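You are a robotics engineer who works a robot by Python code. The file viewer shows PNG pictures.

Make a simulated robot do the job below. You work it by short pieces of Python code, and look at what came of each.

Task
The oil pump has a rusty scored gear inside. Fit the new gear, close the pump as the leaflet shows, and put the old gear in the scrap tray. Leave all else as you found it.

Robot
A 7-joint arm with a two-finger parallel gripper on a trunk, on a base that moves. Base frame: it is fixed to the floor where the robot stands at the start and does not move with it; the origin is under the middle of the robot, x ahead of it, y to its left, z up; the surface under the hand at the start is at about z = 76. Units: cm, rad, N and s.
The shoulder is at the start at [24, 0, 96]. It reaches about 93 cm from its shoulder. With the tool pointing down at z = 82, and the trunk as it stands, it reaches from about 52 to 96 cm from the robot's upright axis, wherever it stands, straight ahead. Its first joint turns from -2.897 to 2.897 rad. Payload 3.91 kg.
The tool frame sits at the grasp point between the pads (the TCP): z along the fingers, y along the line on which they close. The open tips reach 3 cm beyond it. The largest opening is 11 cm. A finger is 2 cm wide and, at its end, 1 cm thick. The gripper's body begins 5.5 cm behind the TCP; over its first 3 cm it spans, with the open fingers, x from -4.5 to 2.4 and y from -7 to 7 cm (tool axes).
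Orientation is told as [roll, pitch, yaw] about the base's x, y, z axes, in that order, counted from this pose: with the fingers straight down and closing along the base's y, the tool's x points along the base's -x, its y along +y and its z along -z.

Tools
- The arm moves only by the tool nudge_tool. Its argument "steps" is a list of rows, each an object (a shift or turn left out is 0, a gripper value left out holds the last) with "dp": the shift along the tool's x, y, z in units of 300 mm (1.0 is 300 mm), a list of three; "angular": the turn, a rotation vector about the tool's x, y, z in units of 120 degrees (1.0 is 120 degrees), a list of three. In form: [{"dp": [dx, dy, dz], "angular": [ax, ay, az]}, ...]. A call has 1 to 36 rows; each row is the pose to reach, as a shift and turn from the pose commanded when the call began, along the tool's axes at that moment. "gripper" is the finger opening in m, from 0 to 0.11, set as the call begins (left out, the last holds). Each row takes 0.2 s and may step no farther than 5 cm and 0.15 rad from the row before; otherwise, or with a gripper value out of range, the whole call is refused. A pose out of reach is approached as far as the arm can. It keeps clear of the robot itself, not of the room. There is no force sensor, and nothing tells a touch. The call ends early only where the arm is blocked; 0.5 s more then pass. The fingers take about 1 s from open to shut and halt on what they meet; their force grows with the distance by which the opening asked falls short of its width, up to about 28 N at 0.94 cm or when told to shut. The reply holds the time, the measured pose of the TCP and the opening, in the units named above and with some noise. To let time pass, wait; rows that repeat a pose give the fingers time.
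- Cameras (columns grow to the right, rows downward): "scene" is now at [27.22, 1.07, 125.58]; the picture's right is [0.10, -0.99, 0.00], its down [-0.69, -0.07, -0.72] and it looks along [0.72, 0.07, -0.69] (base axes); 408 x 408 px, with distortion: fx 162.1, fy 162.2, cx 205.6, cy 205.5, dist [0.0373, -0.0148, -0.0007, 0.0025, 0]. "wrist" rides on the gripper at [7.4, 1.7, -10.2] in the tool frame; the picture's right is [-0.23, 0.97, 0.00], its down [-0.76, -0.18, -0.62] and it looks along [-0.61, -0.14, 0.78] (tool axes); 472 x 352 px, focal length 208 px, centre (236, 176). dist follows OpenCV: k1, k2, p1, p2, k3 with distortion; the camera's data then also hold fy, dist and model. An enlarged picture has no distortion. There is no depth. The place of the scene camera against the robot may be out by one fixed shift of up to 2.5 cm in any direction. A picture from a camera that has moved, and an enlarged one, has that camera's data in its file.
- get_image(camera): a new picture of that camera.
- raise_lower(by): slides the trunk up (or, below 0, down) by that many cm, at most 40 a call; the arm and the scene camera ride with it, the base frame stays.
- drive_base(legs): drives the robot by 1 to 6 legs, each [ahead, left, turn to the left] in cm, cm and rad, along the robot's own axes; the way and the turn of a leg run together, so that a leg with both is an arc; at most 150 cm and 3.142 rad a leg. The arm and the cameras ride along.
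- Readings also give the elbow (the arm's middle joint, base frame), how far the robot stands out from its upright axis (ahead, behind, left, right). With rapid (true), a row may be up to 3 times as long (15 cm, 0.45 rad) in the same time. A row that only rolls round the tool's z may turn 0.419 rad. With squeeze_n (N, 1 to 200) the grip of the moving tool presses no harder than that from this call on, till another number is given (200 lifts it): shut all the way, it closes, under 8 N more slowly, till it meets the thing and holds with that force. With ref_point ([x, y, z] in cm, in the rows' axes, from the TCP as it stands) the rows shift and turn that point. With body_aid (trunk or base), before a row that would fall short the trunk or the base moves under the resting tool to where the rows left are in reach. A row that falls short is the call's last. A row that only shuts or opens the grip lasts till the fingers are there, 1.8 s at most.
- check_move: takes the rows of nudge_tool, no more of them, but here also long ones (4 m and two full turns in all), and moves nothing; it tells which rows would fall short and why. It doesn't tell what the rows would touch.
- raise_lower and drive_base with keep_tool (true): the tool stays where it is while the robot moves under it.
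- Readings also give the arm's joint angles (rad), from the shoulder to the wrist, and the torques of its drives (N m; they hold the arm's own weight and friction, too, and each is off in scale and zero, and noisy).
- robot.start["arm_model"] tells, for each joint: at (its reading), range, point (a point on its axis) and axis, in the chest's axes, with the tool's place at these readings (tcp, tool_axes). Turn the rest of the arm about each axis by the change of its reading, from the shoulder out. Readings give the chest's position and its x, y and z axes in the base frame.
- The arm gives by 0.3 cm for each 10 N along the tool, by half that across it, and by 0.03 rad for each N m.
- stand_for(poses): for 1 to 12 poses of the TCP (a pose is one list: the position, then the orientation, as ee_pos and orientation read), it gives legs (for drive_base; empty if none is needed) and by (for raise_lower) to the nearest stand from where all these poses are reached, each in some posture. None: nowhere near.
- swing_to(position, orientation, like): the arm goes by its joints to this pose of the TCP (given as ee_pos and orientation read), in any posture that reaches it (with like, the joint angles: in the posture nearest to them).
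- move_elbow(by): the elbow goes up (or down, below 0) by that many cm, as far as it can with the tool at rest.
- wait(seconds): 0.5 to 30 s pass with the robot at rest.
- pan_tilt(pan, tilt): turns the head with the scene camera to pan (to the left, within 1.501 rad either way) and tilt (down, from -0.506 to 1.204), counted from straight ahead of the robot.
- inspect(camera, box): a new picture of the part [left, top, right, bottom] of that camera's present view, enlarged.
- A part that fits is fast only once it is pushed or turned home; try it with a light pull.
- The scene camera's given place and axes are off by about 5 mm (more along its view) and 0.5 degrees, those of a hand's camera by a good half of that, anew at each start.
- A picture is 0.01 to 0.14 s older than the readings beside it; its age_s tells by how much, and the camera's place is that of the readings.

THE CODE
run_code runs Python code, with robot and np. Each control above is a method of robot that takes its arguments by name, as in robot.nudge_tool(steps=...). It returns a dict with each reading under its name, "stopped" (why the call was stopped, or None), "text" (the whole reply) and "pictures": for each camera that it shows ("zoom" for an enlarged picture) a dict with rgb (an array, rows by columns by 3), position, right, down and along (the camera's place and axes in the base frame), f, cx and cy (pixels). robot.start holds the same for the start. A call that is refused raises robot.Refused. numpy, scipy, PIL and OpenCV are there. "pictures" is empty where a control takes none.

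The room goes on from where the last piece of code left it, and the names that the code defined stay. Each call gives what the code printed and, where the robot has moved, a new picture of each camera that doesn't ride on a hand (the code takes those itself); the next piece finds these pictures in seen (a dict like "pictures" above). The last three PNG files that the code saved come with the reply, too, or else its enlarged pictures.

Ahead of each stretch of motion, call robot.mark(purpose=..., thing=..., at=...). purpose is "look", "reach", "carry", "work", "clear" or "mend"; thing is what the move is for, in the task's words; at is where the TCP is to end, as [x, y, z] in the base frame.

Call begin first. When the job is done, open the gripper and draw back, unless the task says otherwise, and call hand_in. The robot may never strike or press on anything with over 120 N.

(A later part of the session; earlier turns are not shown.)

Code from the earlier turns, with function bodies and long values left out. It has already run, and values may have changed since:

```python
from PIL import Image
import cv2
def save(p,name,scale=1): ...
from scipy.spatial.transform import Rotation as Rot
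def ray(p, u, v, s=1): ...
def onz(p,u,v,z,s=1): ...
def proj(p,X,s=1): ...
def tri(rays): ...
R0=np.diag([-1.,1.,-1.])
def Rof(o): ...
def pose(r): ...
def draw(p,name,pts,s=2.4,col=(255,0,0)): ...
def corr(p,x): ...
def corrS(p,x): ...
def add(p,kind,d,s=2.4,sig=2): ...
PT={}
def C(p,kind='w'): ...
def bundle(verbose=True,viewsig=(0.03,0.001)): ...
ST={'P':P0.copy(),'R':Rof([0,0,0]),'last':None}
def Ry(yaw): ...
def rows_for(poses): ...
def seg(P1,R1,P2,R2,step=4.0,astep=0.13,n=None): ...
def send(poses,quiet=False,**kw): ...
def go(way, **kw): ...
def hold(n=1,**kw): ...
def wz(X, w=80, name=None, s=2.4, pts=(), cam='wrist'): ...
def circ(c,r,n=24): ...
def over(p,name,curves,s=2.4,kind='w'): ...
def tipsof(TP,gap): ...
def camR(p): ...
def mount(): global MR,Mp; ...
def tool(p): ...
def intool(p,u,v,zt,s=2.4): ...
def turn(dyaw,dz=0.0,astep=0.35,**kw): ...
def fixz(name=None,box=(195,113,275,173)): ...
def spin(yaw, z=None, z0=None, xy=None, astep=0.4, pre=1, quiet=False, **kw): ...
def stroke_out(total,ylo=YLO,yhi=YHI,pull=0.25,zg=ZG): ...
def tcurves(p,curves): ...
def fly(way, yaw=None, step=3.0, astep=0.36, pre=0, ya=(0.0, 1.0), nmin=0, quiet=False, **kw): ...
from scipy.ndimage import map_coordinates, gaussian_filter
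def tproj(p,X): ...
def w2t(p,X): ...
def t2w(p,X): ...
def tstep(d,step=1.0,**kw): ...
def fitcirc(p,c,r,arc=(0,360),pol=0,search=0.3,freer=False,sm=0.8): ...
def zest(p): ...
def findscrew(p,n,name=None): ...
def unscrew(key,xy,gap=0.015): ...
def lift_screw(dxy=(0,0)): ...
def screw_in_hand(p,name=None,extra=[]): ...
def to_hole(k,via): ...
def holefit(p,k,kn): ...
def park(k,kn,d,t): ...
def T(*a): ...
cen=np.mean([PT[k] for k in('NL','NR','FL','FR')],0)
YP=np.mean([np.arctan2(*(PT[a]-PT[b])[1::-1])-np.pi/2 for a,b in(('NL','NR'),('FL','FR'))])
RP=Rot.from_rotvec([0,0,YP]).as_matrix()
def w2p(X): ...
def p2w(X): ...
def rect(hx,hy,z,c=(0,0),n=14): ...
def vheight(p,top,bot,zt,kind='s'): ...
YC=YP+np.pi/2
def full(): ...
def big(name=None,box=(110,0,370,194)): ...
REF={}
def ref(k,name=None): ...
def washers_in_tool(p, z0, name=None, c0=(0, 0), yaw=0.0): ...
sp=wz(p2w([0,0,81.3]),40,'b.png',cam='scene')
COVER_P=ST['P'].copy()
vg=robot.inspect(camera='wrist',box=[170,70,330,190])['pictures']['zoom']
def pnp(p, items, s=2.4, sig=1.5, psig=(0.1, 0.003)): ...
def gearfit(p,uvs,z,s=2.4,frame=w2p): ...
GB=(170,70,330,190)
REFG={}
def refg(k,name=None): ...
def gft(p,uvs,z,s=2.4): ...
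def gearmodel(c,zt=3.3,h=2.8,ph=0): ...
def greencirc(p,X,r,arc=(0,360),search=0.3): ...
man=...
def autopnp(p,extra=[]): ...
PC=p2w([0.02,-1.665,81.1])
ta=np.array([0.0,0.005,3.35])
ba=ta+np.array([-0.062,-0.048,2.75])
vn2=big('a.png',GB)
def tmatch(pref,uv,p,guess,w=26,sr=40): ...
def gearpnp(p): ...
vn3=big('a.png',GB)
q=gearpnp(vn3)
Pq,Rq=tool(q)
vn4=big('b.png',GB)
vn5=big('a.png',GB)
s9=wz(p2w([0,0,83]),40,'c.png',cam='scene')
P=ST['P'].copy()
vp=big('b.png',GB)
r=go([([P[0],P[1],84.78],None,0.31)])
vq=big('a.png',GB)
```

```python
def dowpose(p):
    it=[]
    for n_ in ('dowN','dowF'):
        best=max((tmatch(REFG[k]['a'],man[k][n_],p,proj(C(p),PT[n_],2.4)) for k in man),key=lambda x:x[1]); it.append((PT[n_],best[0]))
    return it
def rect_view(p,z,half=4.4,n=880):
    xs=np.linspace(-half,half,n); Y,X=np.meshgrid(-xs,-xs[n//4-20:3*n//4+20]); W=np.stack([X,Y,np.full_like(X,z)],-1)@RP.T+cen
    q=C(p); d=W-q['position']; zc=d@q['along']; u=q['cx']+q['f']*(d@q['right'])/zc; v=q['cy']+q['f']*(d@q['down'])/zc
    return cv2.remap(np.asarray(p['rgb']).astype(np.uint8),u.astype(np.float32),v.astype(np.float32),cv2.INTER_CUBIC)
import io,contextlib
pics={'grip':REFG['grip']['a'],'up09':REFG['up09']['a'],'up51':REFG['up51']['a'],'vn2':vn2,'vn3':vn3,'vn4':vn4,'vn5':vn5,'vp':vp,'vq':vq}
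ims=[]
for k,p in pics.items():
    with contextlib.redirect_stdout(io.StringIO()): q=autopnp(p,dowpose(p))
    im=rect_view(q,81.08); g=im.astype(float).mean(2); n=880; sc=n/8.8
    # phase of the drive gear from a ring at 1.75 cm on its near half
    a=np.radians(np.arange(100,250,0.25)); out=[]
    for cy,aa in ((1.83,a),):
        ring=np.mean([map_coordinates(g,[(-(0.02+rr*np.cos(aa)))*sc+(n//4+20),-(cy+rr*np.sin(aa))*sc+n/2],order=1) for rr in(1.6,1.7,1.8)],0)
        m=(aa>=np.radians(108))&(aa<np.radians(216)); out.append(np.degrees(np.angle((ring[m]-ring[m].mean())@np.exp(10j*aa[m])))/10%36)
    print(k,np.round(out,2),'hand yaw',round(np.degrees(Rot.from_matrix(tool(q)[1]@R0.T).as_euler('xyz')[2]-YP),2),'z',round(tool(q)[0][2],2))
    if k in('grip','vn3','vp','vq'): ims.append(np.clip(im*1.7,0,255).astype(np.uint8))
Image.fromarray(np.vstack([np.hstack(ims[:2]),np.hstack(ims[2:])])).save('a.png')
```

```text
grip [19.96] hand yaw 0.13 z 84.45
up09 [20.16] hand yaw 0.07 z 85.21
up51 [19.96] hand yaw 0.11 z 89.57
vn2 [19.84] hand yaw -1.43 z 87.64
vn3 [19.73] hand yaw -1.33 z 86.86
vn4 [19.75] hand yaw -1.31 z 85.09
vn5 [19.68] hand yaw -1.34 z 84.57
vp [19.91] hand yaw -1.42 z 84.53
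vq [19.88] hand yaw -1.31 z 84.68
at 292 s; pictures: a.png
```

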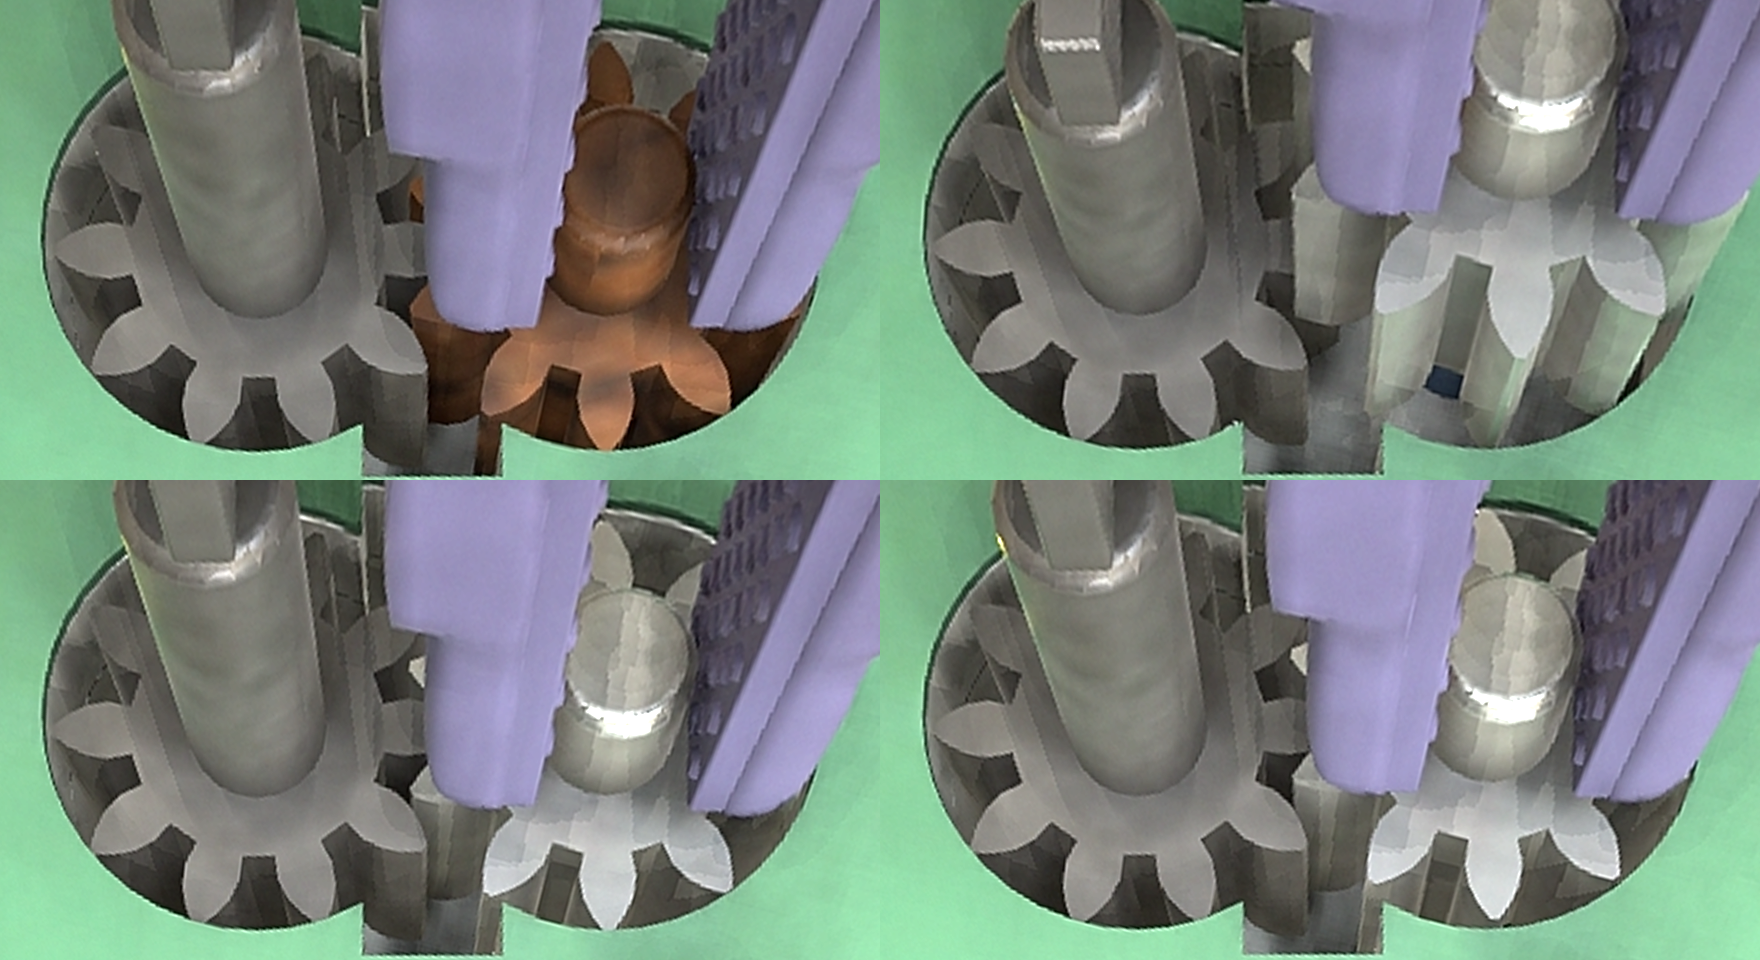

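```python
def qpose(p):
    with contextlib.redirect_stdout(io.StringIO()): return autopnp(p,dowpose(p))
q=qpose(REFG['grip']['a']); NOM=t2w(q,[0.03,0,3.35]); print('old at rest',w2p(NOM),w2p(t2w(q,[0.03,0,6.1])))
for k in ('vn3','vn4','vn5','vp','vq'):
    q=qpose(pics[k]); print(k,'top',w2p(t2w(q,ta)),'bottom',w2p(t2w(q,ba)))
robot.mark(purpose='mend',thing='new gear',at=[ST['P'][0],ST['P'][1],87.7])
P=ST['P']+RP@np.array([-0.06,-0.02,0])
r=go([([P[0],P[1],87.8],None,0.6)])
vn6=big('a.png',GB); q=qpose(vn6); print('top',w2p(t2w(q,ta)),'bottom',w2p(t2w(q,ba)))
```

```text
old at rest [-0.077 -1.659 81.103] [-0.07  -1.658 78.353]
vn3 top [ 0.009 -1.704 83.514] bottom [ 0.011 -1.707 80.762]
vn4 top [-0.002 -1.659 81.742] bottom [-0.001 -1.664 78.99 ]
vn5 top [-0.055 -1.662 81.223] bottom [-0.038 -1.677 78.472]
vp top [-0.1   -1.651 81.185] bottom [-0.085 -1.667 78.434]
vq top [-0.028 -1.675 81.336] bottom [-0.029 -1.678 78.585]
t 293.9 pos [74.99  5.59 87.72] err [-0.093 -0.011 -0.08 ] ori [0.014, 0.018, 0.189] aerr [ 0.003 -0.004 -0.003] gap 1.32 stop None
   q [-0.963, 1.749, 1.414, 1.684, 1.368, 1.726, 2.203] tau [0.26, 17.69, -10.19, -2.81, 0.1, 0.16, 0.05] chest [14.1, 0.07, 95.91]
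top [-0.002 -1.683 84.488] bottom [ 0.004 -1.692 81.737]
at 294 s; pictures: scene, a.png
```

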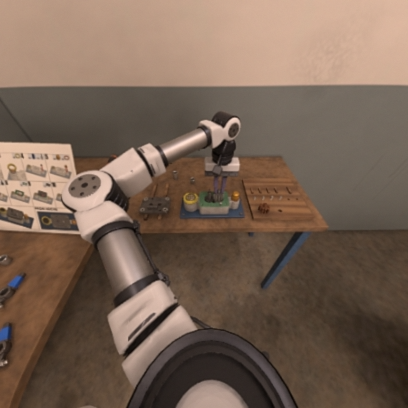

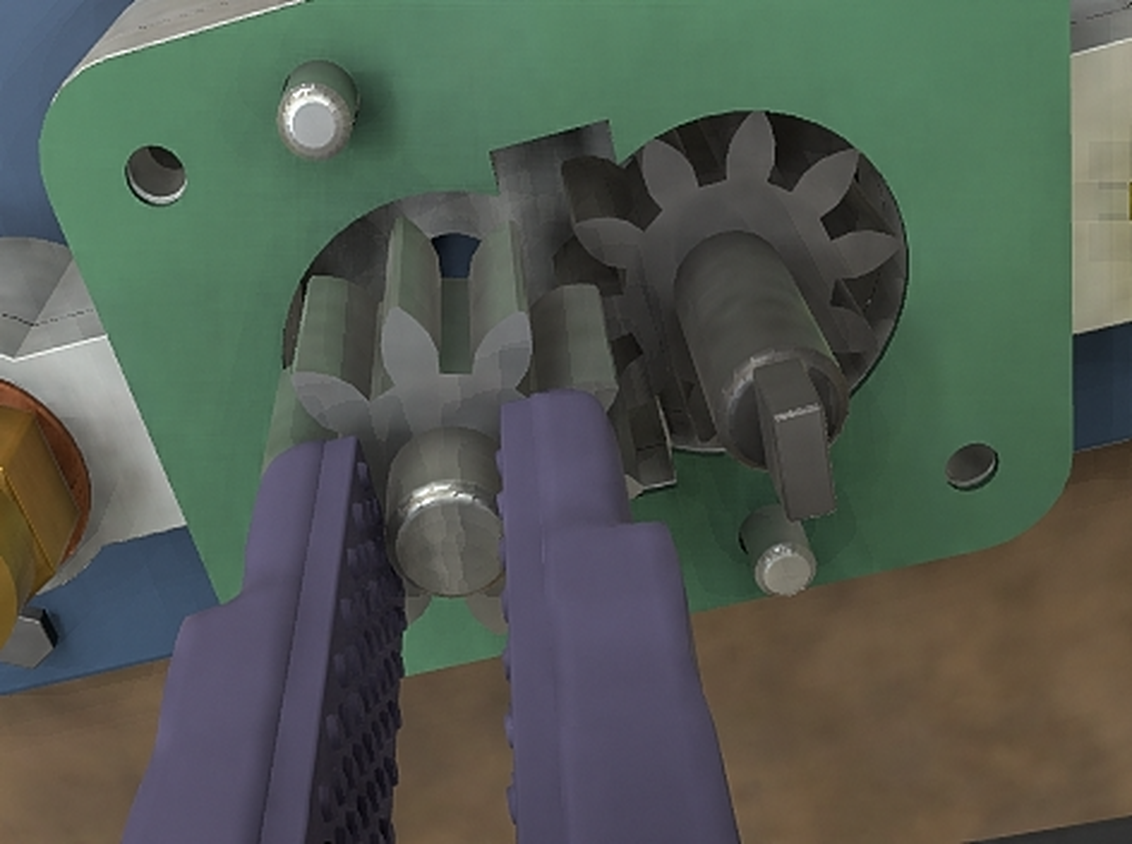

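```python
def up(p,s=2.4): return cv2.resize(np.asarray(p['rgb']).astype(np.uint8),None,fx=s,fy=s,interpolation=cv2.INTER_CUBIC)
A=up(sp); B=up(s9)
uv,m=tmatch(sp,(654,625),s9,(654,705),w=40); uv2,m2=tmatch(sp,(383,330),s9,(383,405),w=50); print(uv-(654,625),m,uv2-(383,330),m2)
dx,dy=(uv-(654,625)).astype(int)
a=A[390:690,420:760]; b=B[390+dy:690+dy,420+dx:760+dx]
im=np.hstack([a,b]); im=np.clip(cv2.resize(im,None,fx=2.4,fy=2.4,interpolation=cv2.INTER_CUBIC)*1.6,0,255).astype(np.uint8)
for y in range(0,im.shape[0],48): im[y,::4]=(0,255,255)
Image.fromarray(im).save('a.png')
topn=[(394,309),(526,312),(291,374)]; botn=[(402,218),(513,220),(309,277),(597,285)]
print(gft(vn6,topn,3.35),gft(vn6,botn,6.1))
a=up(REFG['grip']['a'])[250:680,230:720]; b=up(vp)[250:680,230:720]
im=np.clip(cv2.resize(np.hstack([a,b]),None,fx=1.7,fy=1.7,interpolation=cv2.INTER_CUBIC)*1.6,0,255).astype(np.uint8)
for y in range(0,im.shape[0],34): im[y,::4]=(0,255,255)
Image.fromarray(im).save('b.png')
```

```text
[ 0. 75.] 0.9418790936470032 [-1. 76.] 0.741789698600769
(array([ 0.006, -0.001]), np.float64(-2.4), np.float64(0.014)) (array([-0.016, -0.03 ]), np.float64(-3.2), np.float64(0.031))
at 294 s; pictures: a.png, b.png
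```

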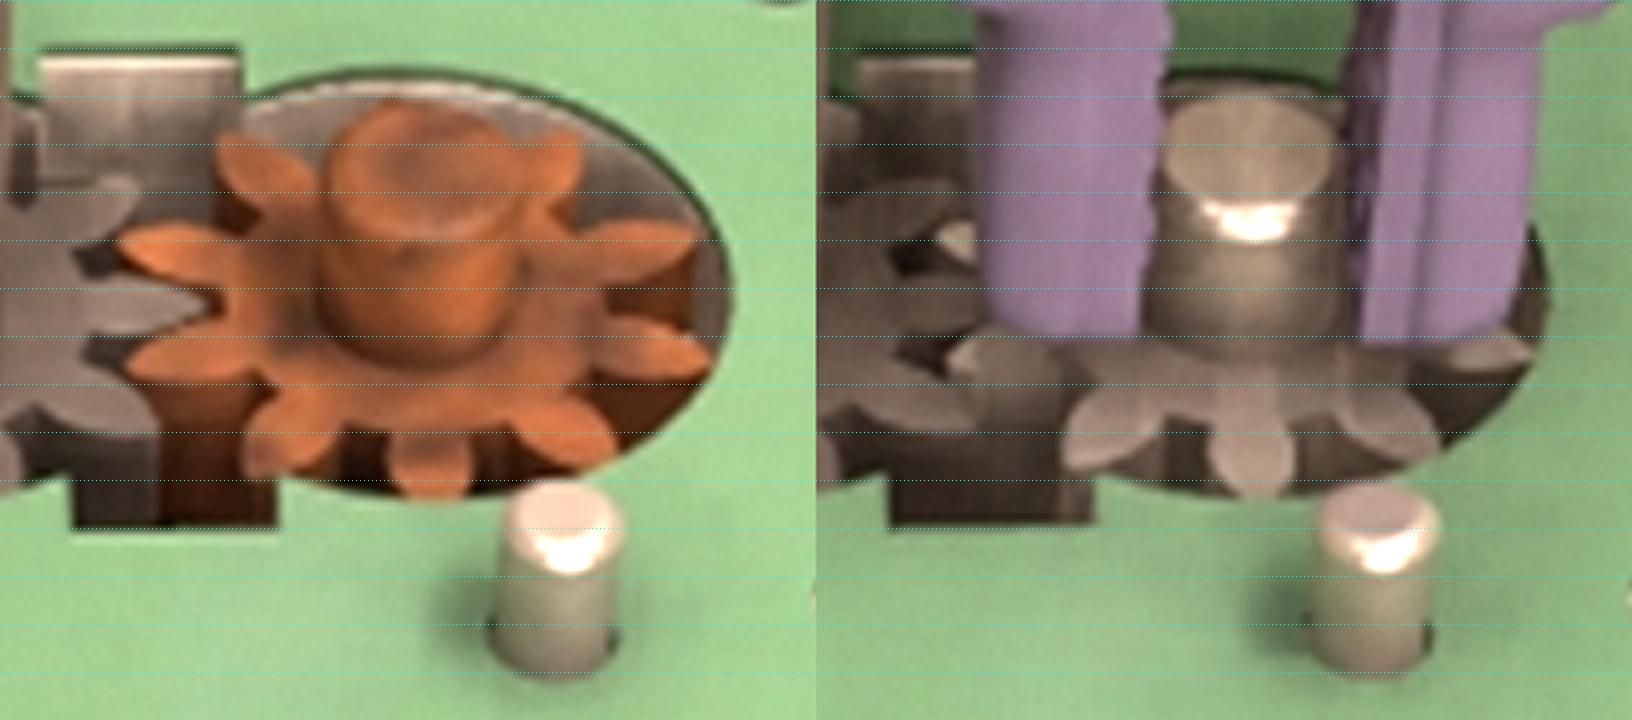

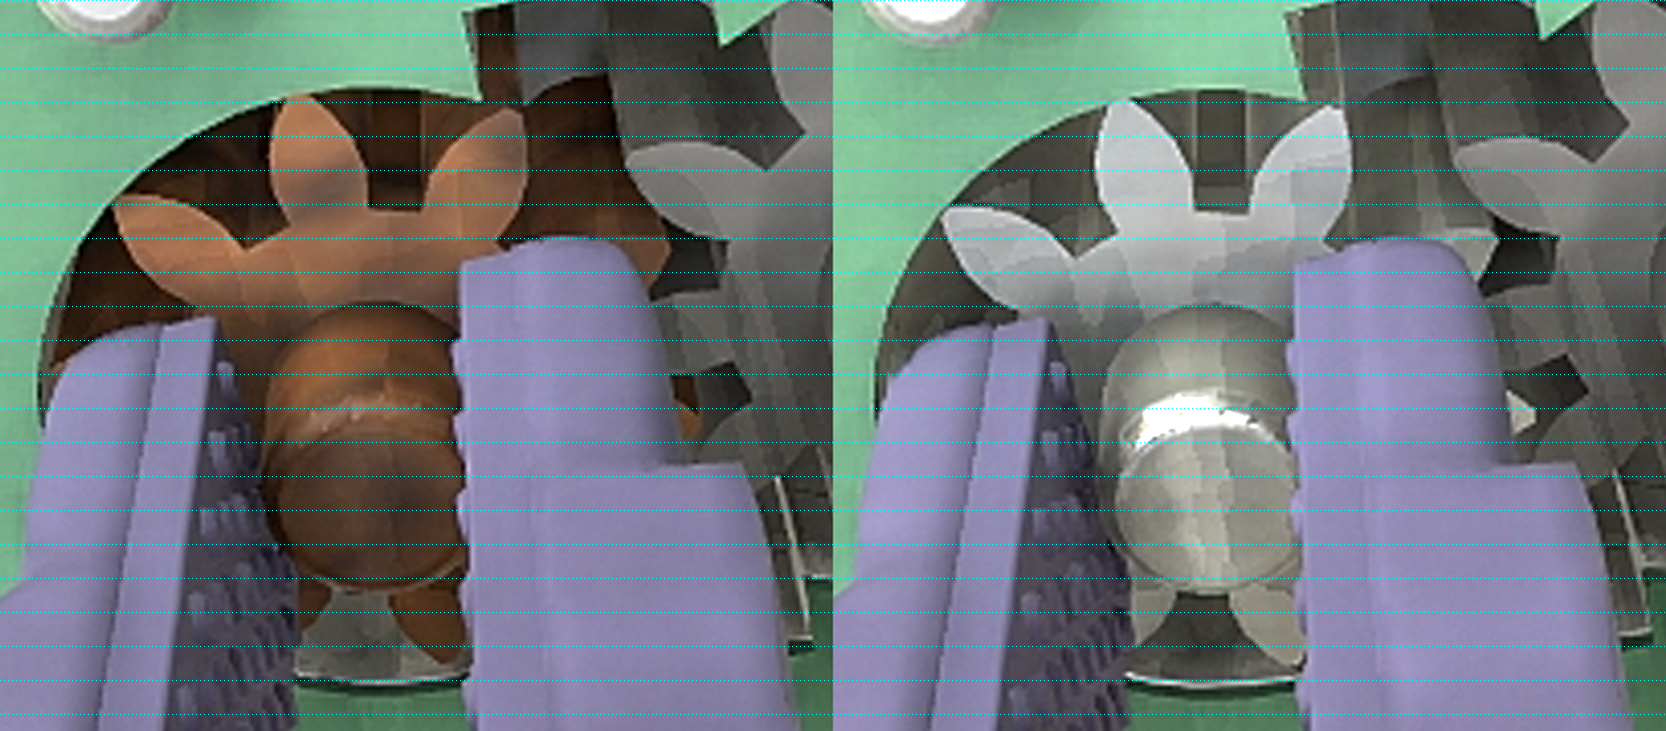

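```python
Pq,Rq=tool(q)
ta=np.array([-0.004,-0.003,3.35]); ba=np.array([0.004,-0.024,6.1]); ax=(ba-ta)/np.linalg.norm(ba-ta)
rv=np.cross(Rq@ax,[0,0,-1])+np.array([0,0,-0.028]); print(rv)
D=Rot.from_rotvec(rv).as_matrix(); PC=p2w([-0.045,-1.655,81.1])
Rn=D@ST['R']; Pact=np.array([PC[0],PC[1],81.35])-D@Rq@ba
Pn=Pact-(Pq-ST['P']); print(Pn,ST['P'])
r=go([(Pn,Rn,0.2)])
vn7=big('a.png',GB); q=qpose(vn7); Pq,Rq=tool(q); print('top',w2p(t2w(q,ta)),'bottom',w2p(t2w(q,ba)))
e=PC-t2w(q,ba); e[2]=0; print(RP.T@e)
robot.mark(purpose='work',thing='new gear',at=[ST['P'][0],ST['P'][1],84.45])
if np.linalg.norm(e)<0.14:
    P=ST['P']+0.9*e-[0,0,0.05]
    r=go([(P,None,1),(P-[0,0,0.6],None,0.2),([P[0],P[1],85.0],None,0.3)])
    vn8=big('b.png',GB); q=qpose(vn8); print('top',w2p(t2w(q,ta)),'bottom',w2p(t2w(q,ba)))
```

```text
[-0.002 -0.024 -0.028]
[74.948  5.631 87.413] [75.083  5.601 87.8  ]
t 294.8 pos [75.01  5.54 87.36] err [ 0.062 -0.091 -0.053] ori [0.006, 0.001, 0.162] aerr [ 0.     0.002 -0.002] gap 1.32 stop None
   q [-0.974, 1.74, 1.414, 1.705, 1.382, 1.709, 2.224] tau [-0.25, 17.6, -9.59, -2.21, 0.15, -0.11, -0.03] chest [14.1, 0.08, 95.91]
top [-0.039 -1.682 84.084] bottom [-0.055 -1.687 81.334]
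[0.01  0.032 0.   ]
t 297.2 pos [74.91  5.63 84.84] err [-0.041 -0.03  -0.16 ] ori [0.006, 0.001, 0.162] aerr [ 0.     0.002 -0.002] gap 1.32 stop None
   q [-0.981, 1.71, 1.447, 1.726, 1.417, 1.677, 2.218] tau [0.38, 17.24, -9.51, -1.31, 0.15, -0.11, -0.11] chest [14.1, 0.07, 95.91]
top [-0.049 -1.62  81.664] bottom [-0.058 -1.622 78.914]
at 297 s; pictures: scene, a.png, b.png
```

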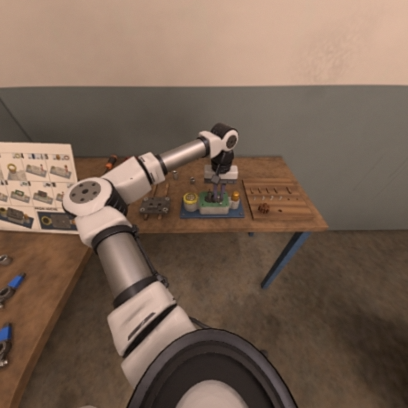

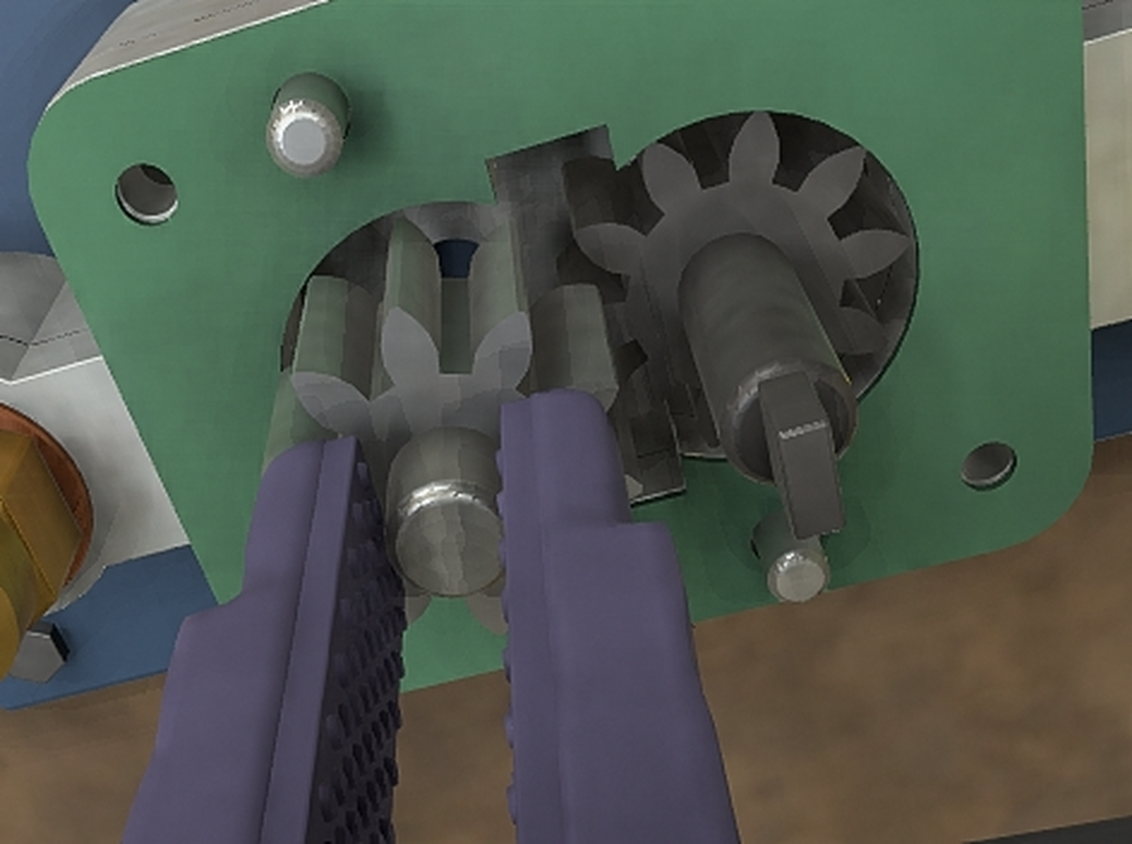

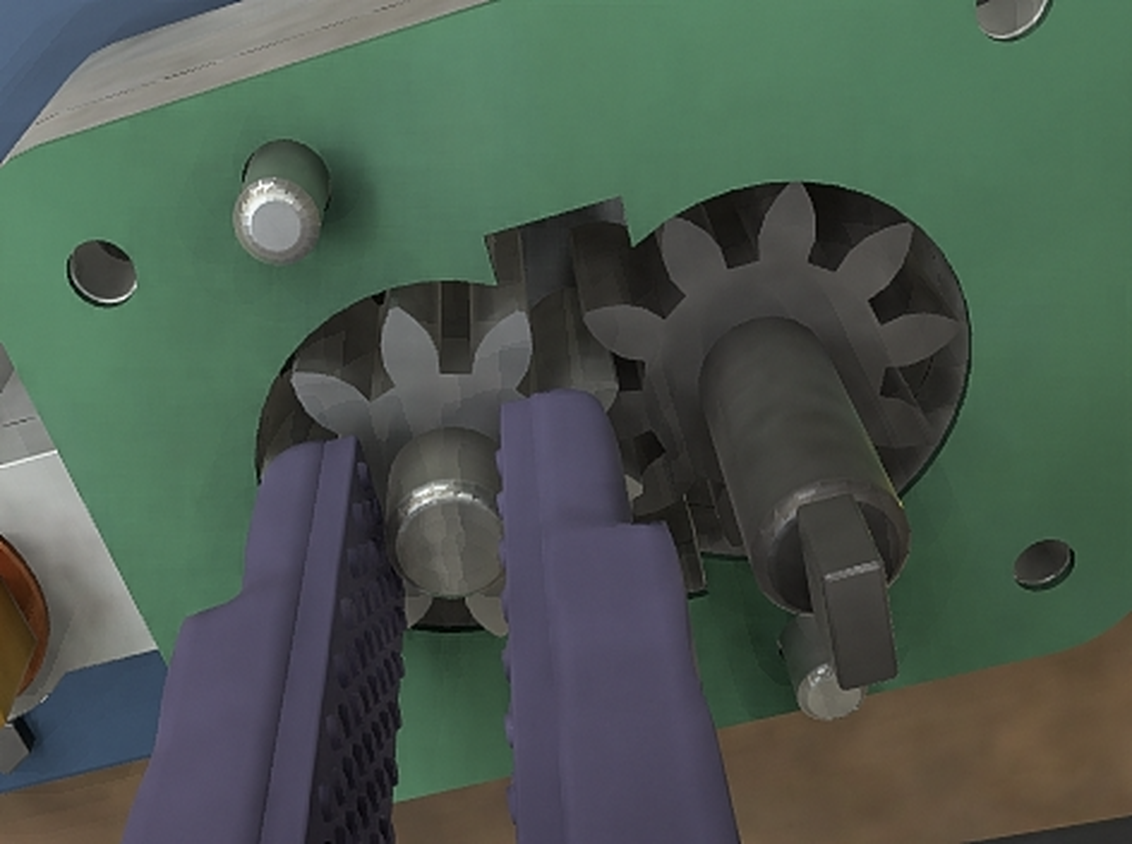

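```python
P=ST['P'].copy()
r=go([([P[0],P[1],83.55],None,0.2)]); 
vp2=big('b.png',GB); q=qpose(vp2); print('top',w2p(t2w(q,ta)),'bottom',w2p(t2w(q,ba)))
r=go([([P[0],P[1],84.78],None,0.31)])
vq2=big('a.png',GB); q=qpose(vq2); print('top',w2p(t2w(q,ta)),'bottom',w2p(t2w(q,ba)))
for p in (vp2,vq2): print(tmatch(vp2,(275,240),p,(275,240)),tmatch(vp2,(400,325),p,(400,325)),tmatch(vp2,(835,730),p,(835,730)))
```

```text
t 298.9 pos [74.91  5.54 84.49] err [-0.041 -0.12   0.94 ] ori [0.006, -0.004, 0.161] aerr [ 0.001 -0.003 -0.003] gap 1.32 stop None
   q [-0.981, 1.702, 1.456, 1.731, 1.429, 1.667, 2.217] tau [-0.11, 10.1, -0.9, -0.19, 0.22, -0.66, -0.02] chest [13.94, -0.04, 95.91]
top [-0.06  -1.658 81.182] bottom [-0.05  -1.663 78.432]
t 300.1 pos [74.93  5.59 84.77] err [-0.021 -0.07  -0.01 ] ori [0.008, 0.002, 0.163] aerr [ 0.002  0.003 -0.001] gap 1.32 stop None
   q [-0.981, 1.707, 1.45, 1.728, 1.419, 1.674, 2.218] tau [0.14, 18.16, -10.26, -1.82, 0.01, 0.1, -0.11] chest [14.04, -0.05, 95.75]
top [-0.046 -1.655 81.394] bottom [-0.056 -1.661 78.644]
(array([275., 240.]), 0.9999980330467224) (array([400., 325.]), 1.0) (array([835., 730.]), 1.0)
(array([277., 230.]), 0.9825679659843445) (array([400., 325.]), 0.8511316776275635) (array([831., 719.]), 0.8754424452781677)
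at 300 s; pictures: scene, b.png, a.png
```

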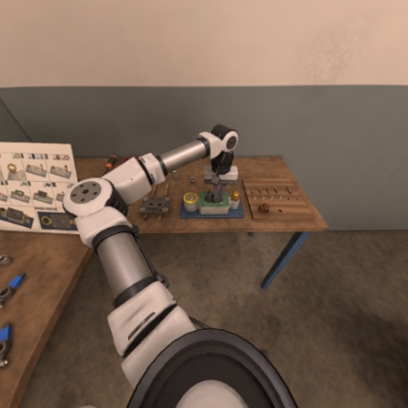

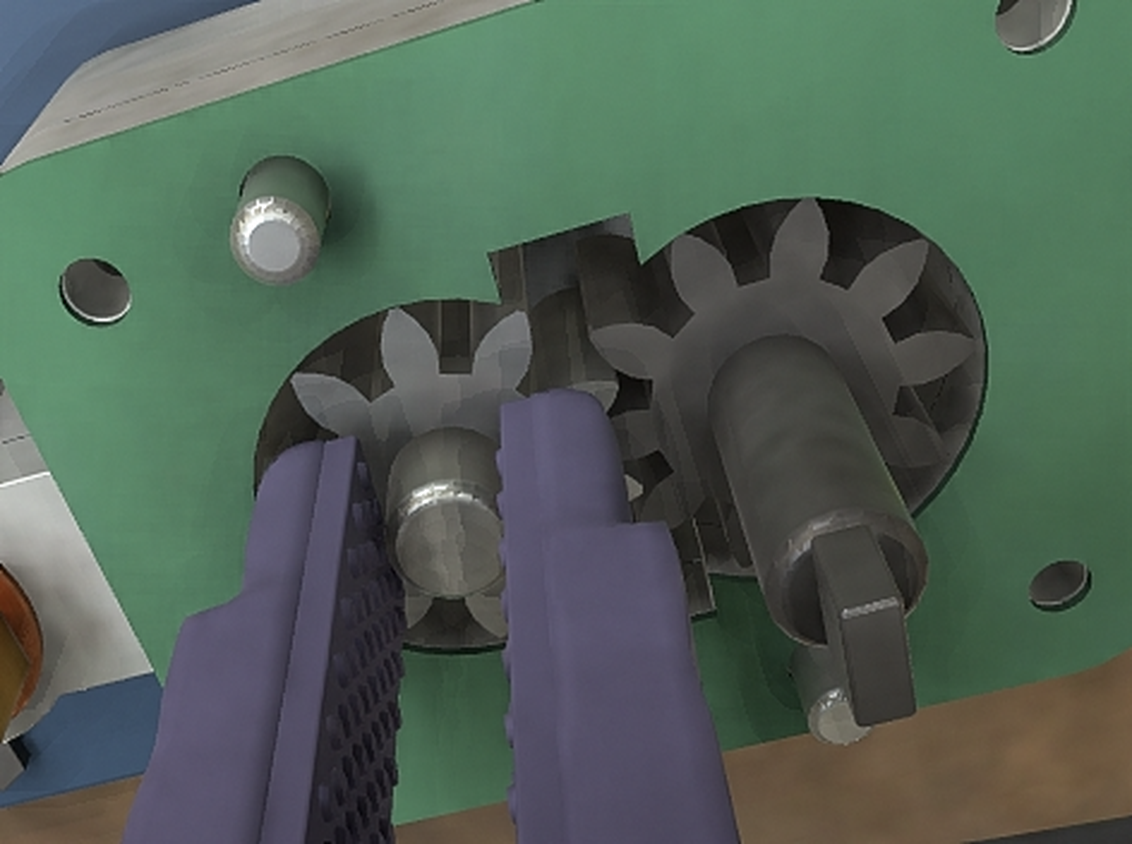

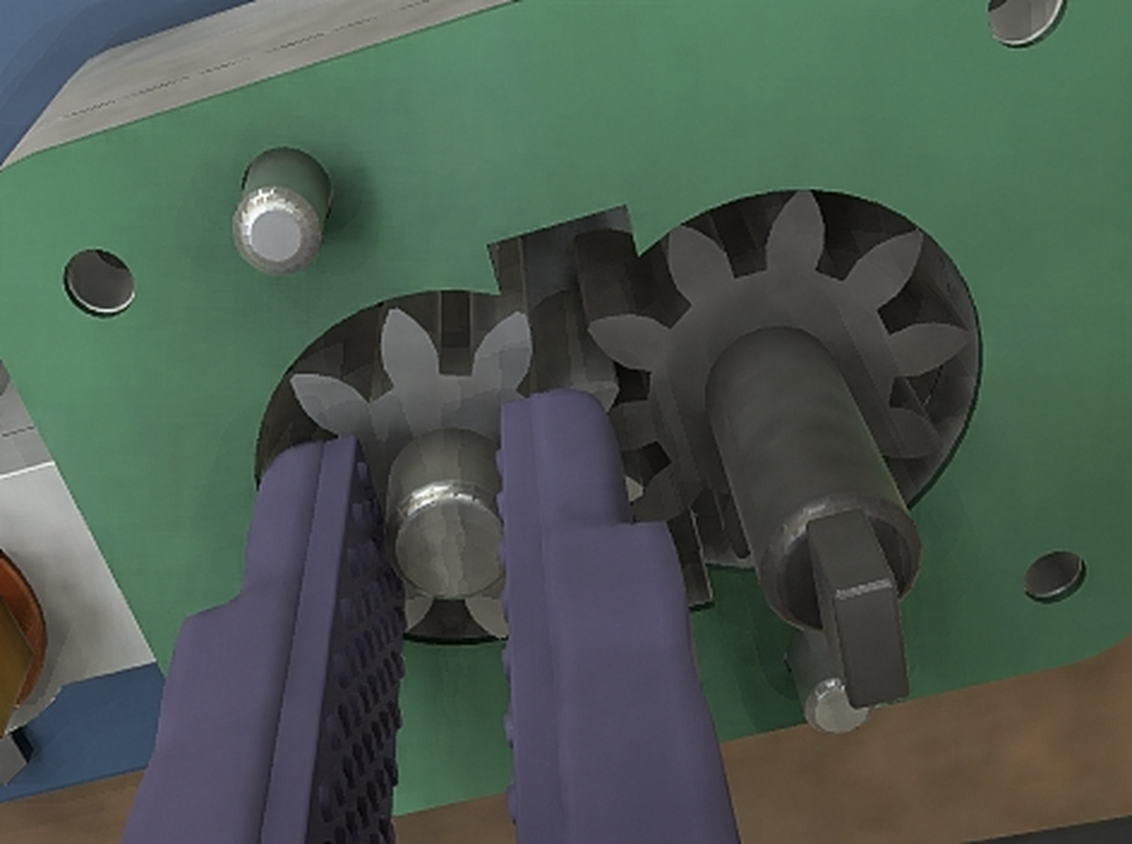

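```python
P=ST['P'].copy()
r=go([([P[0],P[1],84.25],None,0.27)],quiet=True)
robot.mark(purpose='clear',thing='new gear',at=[P[0],P[1],89.5])
G=p2w([0,-1.75,0])
r=send([(ST['P'],ST['R'])]+seg(ST['P'],ST['R'],np.array([P[0],P[1],86.4]),Ry(YP),n=3),gripper=0.022); ST['yaw']=YP
vg3=big('a.png',GB); q3=qpose(vg3); q0=qpose(vg)
ims=[np.clip(rect_view(q,81.08)*1.5,0,255).astype(np.uint8) for q in (q0,q3)]
im=np.vstack(ims); im[:,::40][::3]=(255,0,0); Image.fromarray(im).save('b.png')
s10=wz(p2w([0,0,81.3]),40,'c.png',cam='scene')
```

```text
t 302.3 pos [74.78  5.61 86.4 ] err [-0.171 -0.05   0.   ] ori [-0.001, -0.002, 0.214] aerr [-0.001 -0.002 -0.002] gap 2.23 stop None
   q [-0.986, 1.73, 1.426, 1.721, 1.393, 1.688, 2.171] tau [0.59, 16.32, -8.56, -2.2, 0.06, 0.02, -0.08] chest [14.03, -0.06, 95.76]
at 302 s; pictures: scene, a.png, b.png, c.png
```

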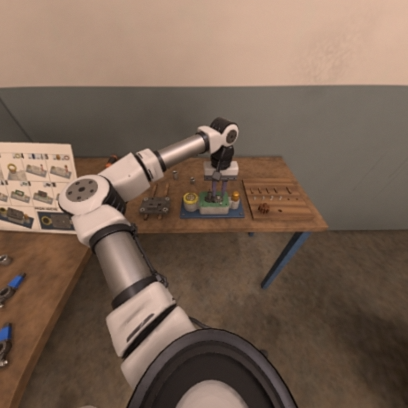

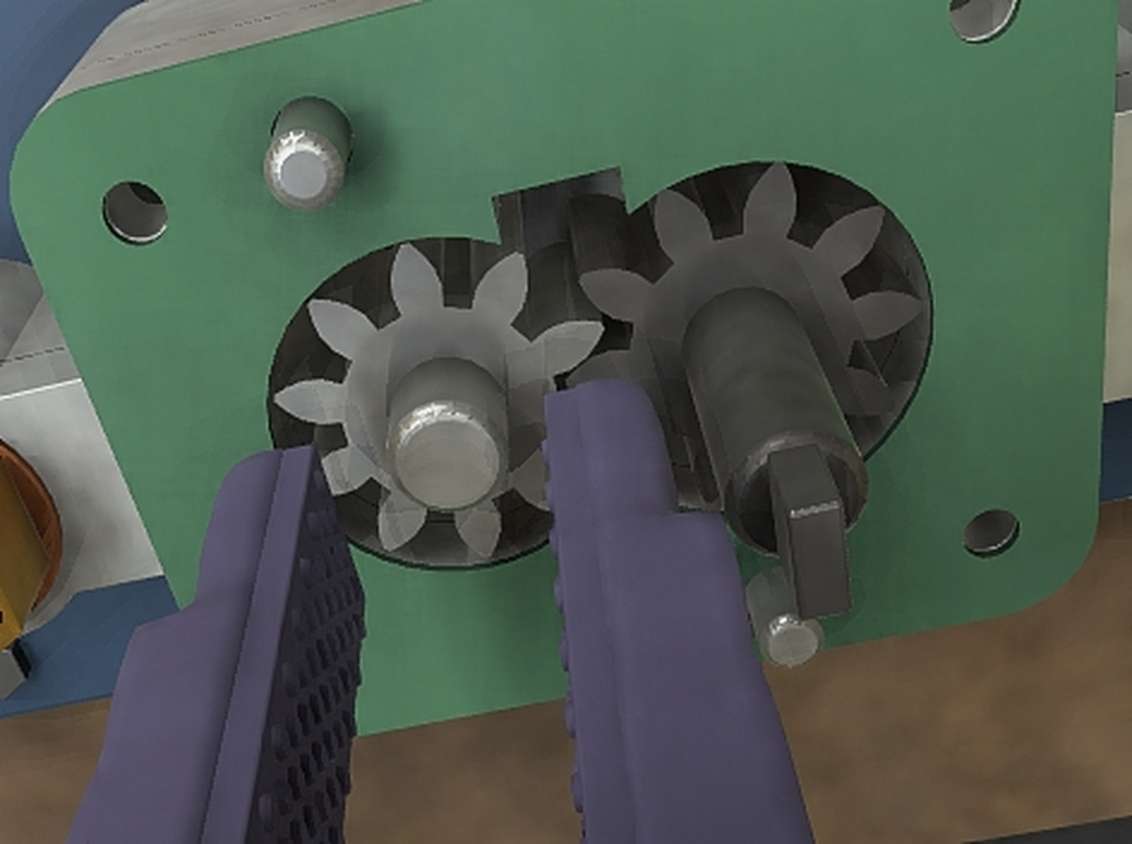

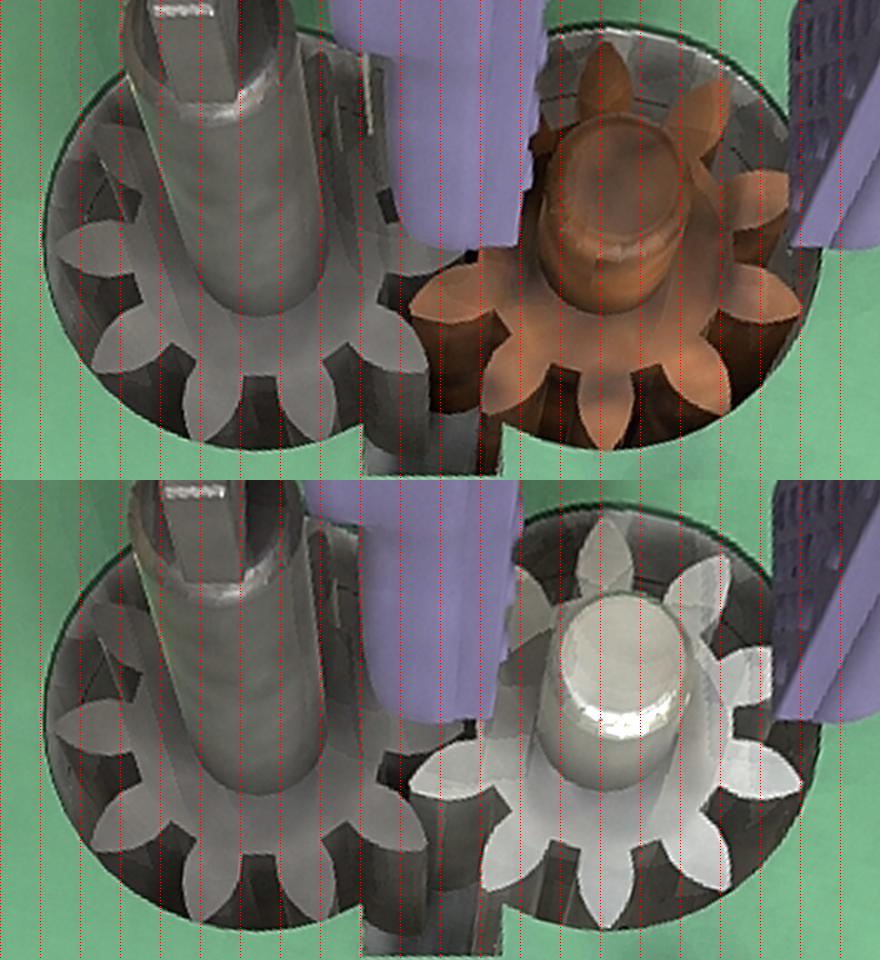

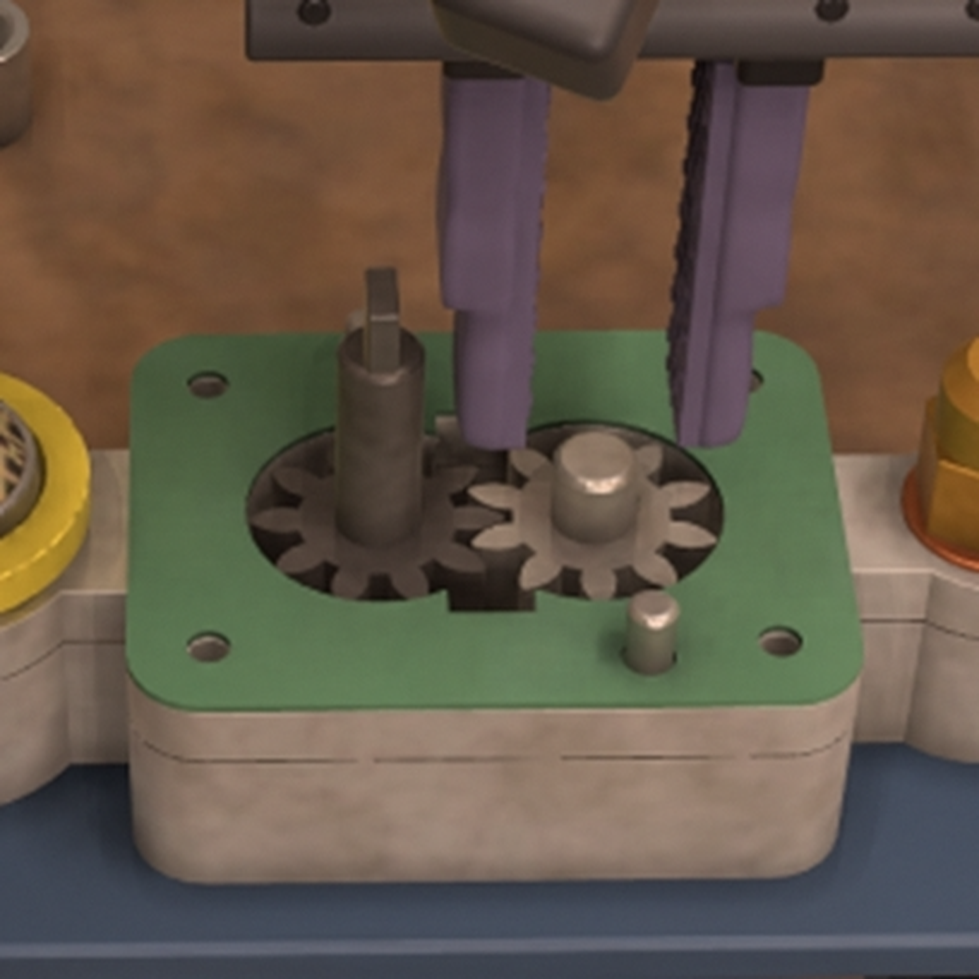

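```python
P=ST['P'].copy()
robot.mark(purpose='reach',thing='pump cover',at=list(COVER_P+[0,0,0.15]))
r=fly([P+[0,0,3.2]],nmin=2,quiet=True)
r=fly([p2w([0,1,90.6]),p2w([0,12,90.4]),p2w([0,22,87.5]),COVER_P+[0,0,4.5],COVER_P+[0,0,2.0]],YC,ya=(0.0,0.75),gripper=0.102)
vc1=big(None,(110,60,370,254))
def cover_pose(p,z0,name=None):
    # the cover's pose in the tool frame from its four big and small holes' upper rims
    H={'idl':((1.75,0),0.76),'drv':((-1.75,0),0.76),'dN':((2.4,3.4),0.45),'dF':((-1.8,-3.4),0.45)}; out={}
    for k,(xy,rr) in H.items(): out[k]=fitcirc(p,[xy[0],xy[1],z0],rr,pol=1,search=0.3)
    if name: over(p,name,tcurves(p,[circ(c[0],c[1]) for c in out.values()]))
    return out
o0=washers_in_tool(REF['rail_down']['b'],2.05); print(o0)
z0=2.05+zest(vc1)-80.47; o1=washers_in_tool(vc1,z0,'a.png'); print(z0,o1)
d=np.mean([o1[k]-o0[k] for k in o0],0); print(d,[o1[k]-o0[k] for k in o0])
```

```text
t 306.7 pos [69.68 30.6  82.31] err [ 0.145 -0.045  0.015] ori [-0.001, 0.0, 1.785] aerr [ 0.    -0.001 -0.002] gap 10.19 stop None
   q [-1.395, 1.726, 1.548, 1.592, 1.415, 1.588, 1.157] tau [-0.33, 17.65, -9.01, -1.37, 0.04, -0.01, -0.11] chest [14.03, -0.05, 95.76]
{'NR': array([4.452, 3.1  , 2.05 ]), 'FR': array([ 4.44 , -3.144,  2.05 ]), 'NL': array([-4.496,  3.096,  2.05 ]), 'FL': array([-4.592, -3.132,  2.05 ])}
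3.8620838737756458 {'NR': array([4.52 , 3.236, 3.862]), 'FR': array([ 4.488, -3.028,  3.862]), 'NL': array([-4.492,  3.244,  3.862]), 'FL': array([-4.58 , -3.008,  3.862])}
[0.033 0.131 1.812] [array([0.068, 0.136, 1.812]), array([0.048, 0.116, 1.812]), array([0.004, 0.148, 1.812]), array([0.012, 0.124, 1.812])]
at 307 s; pictures: scene, a.png
```

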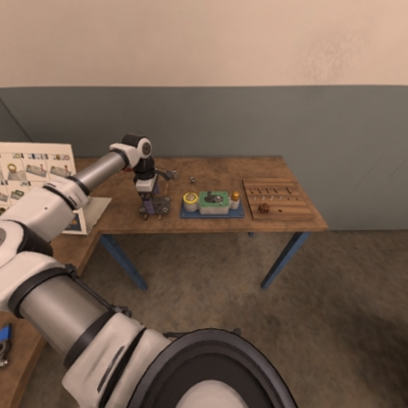

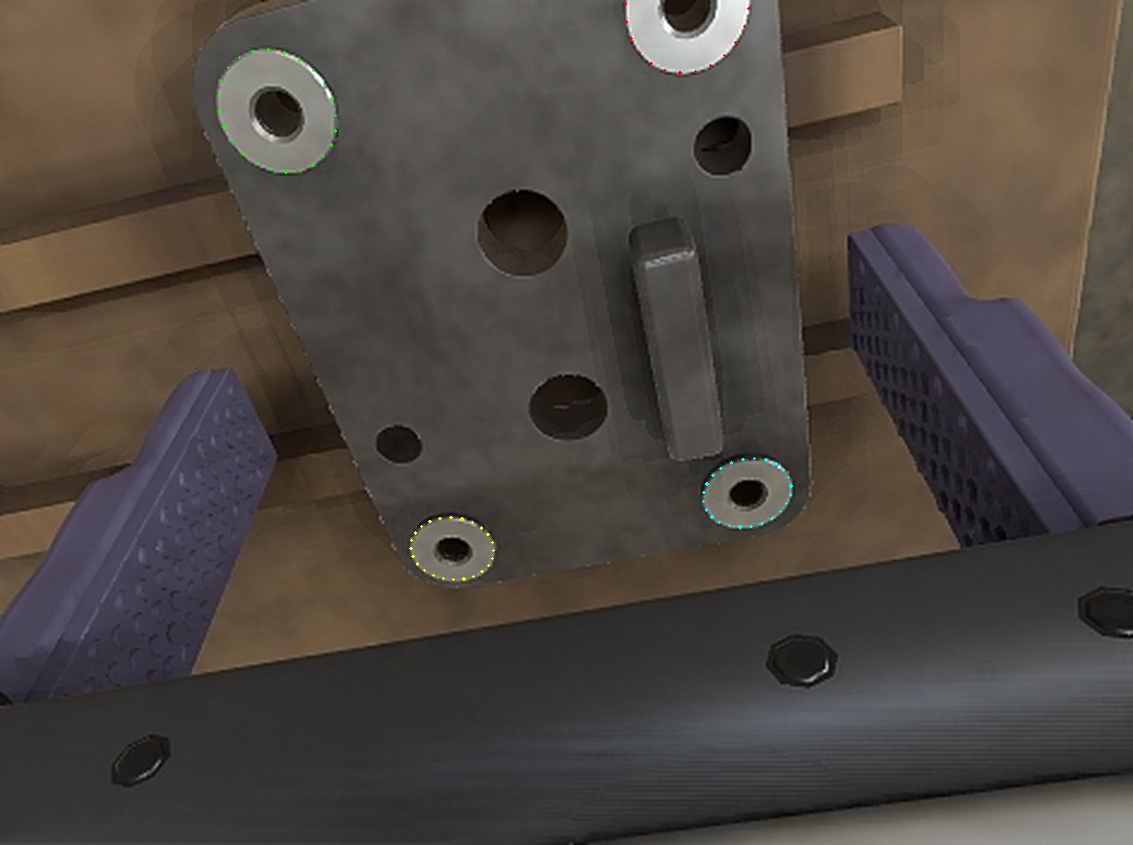

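```python
P=ST['P']+ST['R']@np.array([0.05,0.11,1.78])
r=go([(P,None,0.6)],quiet=True)
r=hold(1,gripper=0.0)
vc2=big(None,(110,60,370,254)); o2=washers_in_tool(vc2,2.05); print([o2[k]-o0[k] for k in o0])
PR=REF['up53']['P']
robot.mark(purpose='carry',thing='pump cover',at=[PR[0],PR[1],84.5])
r=fly([P+[0,0,2.5],p2w([0,21,88]),p2w([0,12,90.8]),p2w([0,1.5,90.9]),PR],step=2.2)
vc3=big('a.png'); vc3b=big(None,(110,60,370,254)); o3=washers_in_tool(vc3b,2.05); print([o3[k]-o0[k] for k in o0])
s11=wz(p2w([0,0,84]),55,'c.png',cam='scene')
A=up(REF['up53']['a']); B=up(vc3); Image.fromarray(np.dstack([A[...,1],B[...,1],B[...,1]])).save('b.png')
```

```text
t 309.1 pos [69.53 30.59 80.52] err [0.092 0.018 0.005] ori [-0.004, -0.001, 1.786] aerr [ 0.002 -0.004 -0.001] gap 8.76 stop None
   q [-1.401, 1.703, 1.571, 1.611, 1.438, 1.562, 1.147] tau [-0.41, 16.47, -8.93, -1.39, 0.2, -0.78, -0.08] chest [14.03, -0.05, 95.76]
[array([-0.02 ,  0.004,  0.   ]), array([-0.02 , -0.024,  0.   ]), array([-0.02 , -0.004,  0.   ]), array([-0.032, -0.024,  0.   ])]
t 313.9 pos [74.64  7.27 89.83] err [-0.019 -0.031 -0.07 ] ori [-0.002, -0.001, 1.786] aerr [ 0.001 -0.002 -0.001] gap 8.76 stop None
   q [-1.025, 1.88, 1.47, 1.686, 1.255, 1.628, 0.668] tau [-0.52, 19.65, -12.09, -4.02, 0.03, 0.03, -0.12] chest [14.08, -0.05, 95.75]
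[array([-0.024,  0.004,  0.   ]), array([-0.004, -0.008,  0.   ]), array([-0.02,  0.  ,  0.  ]), array([-0.036, -0.028,  0.   ])]
at 314 s; pictures: scene, a.png, c.png, b.png
```

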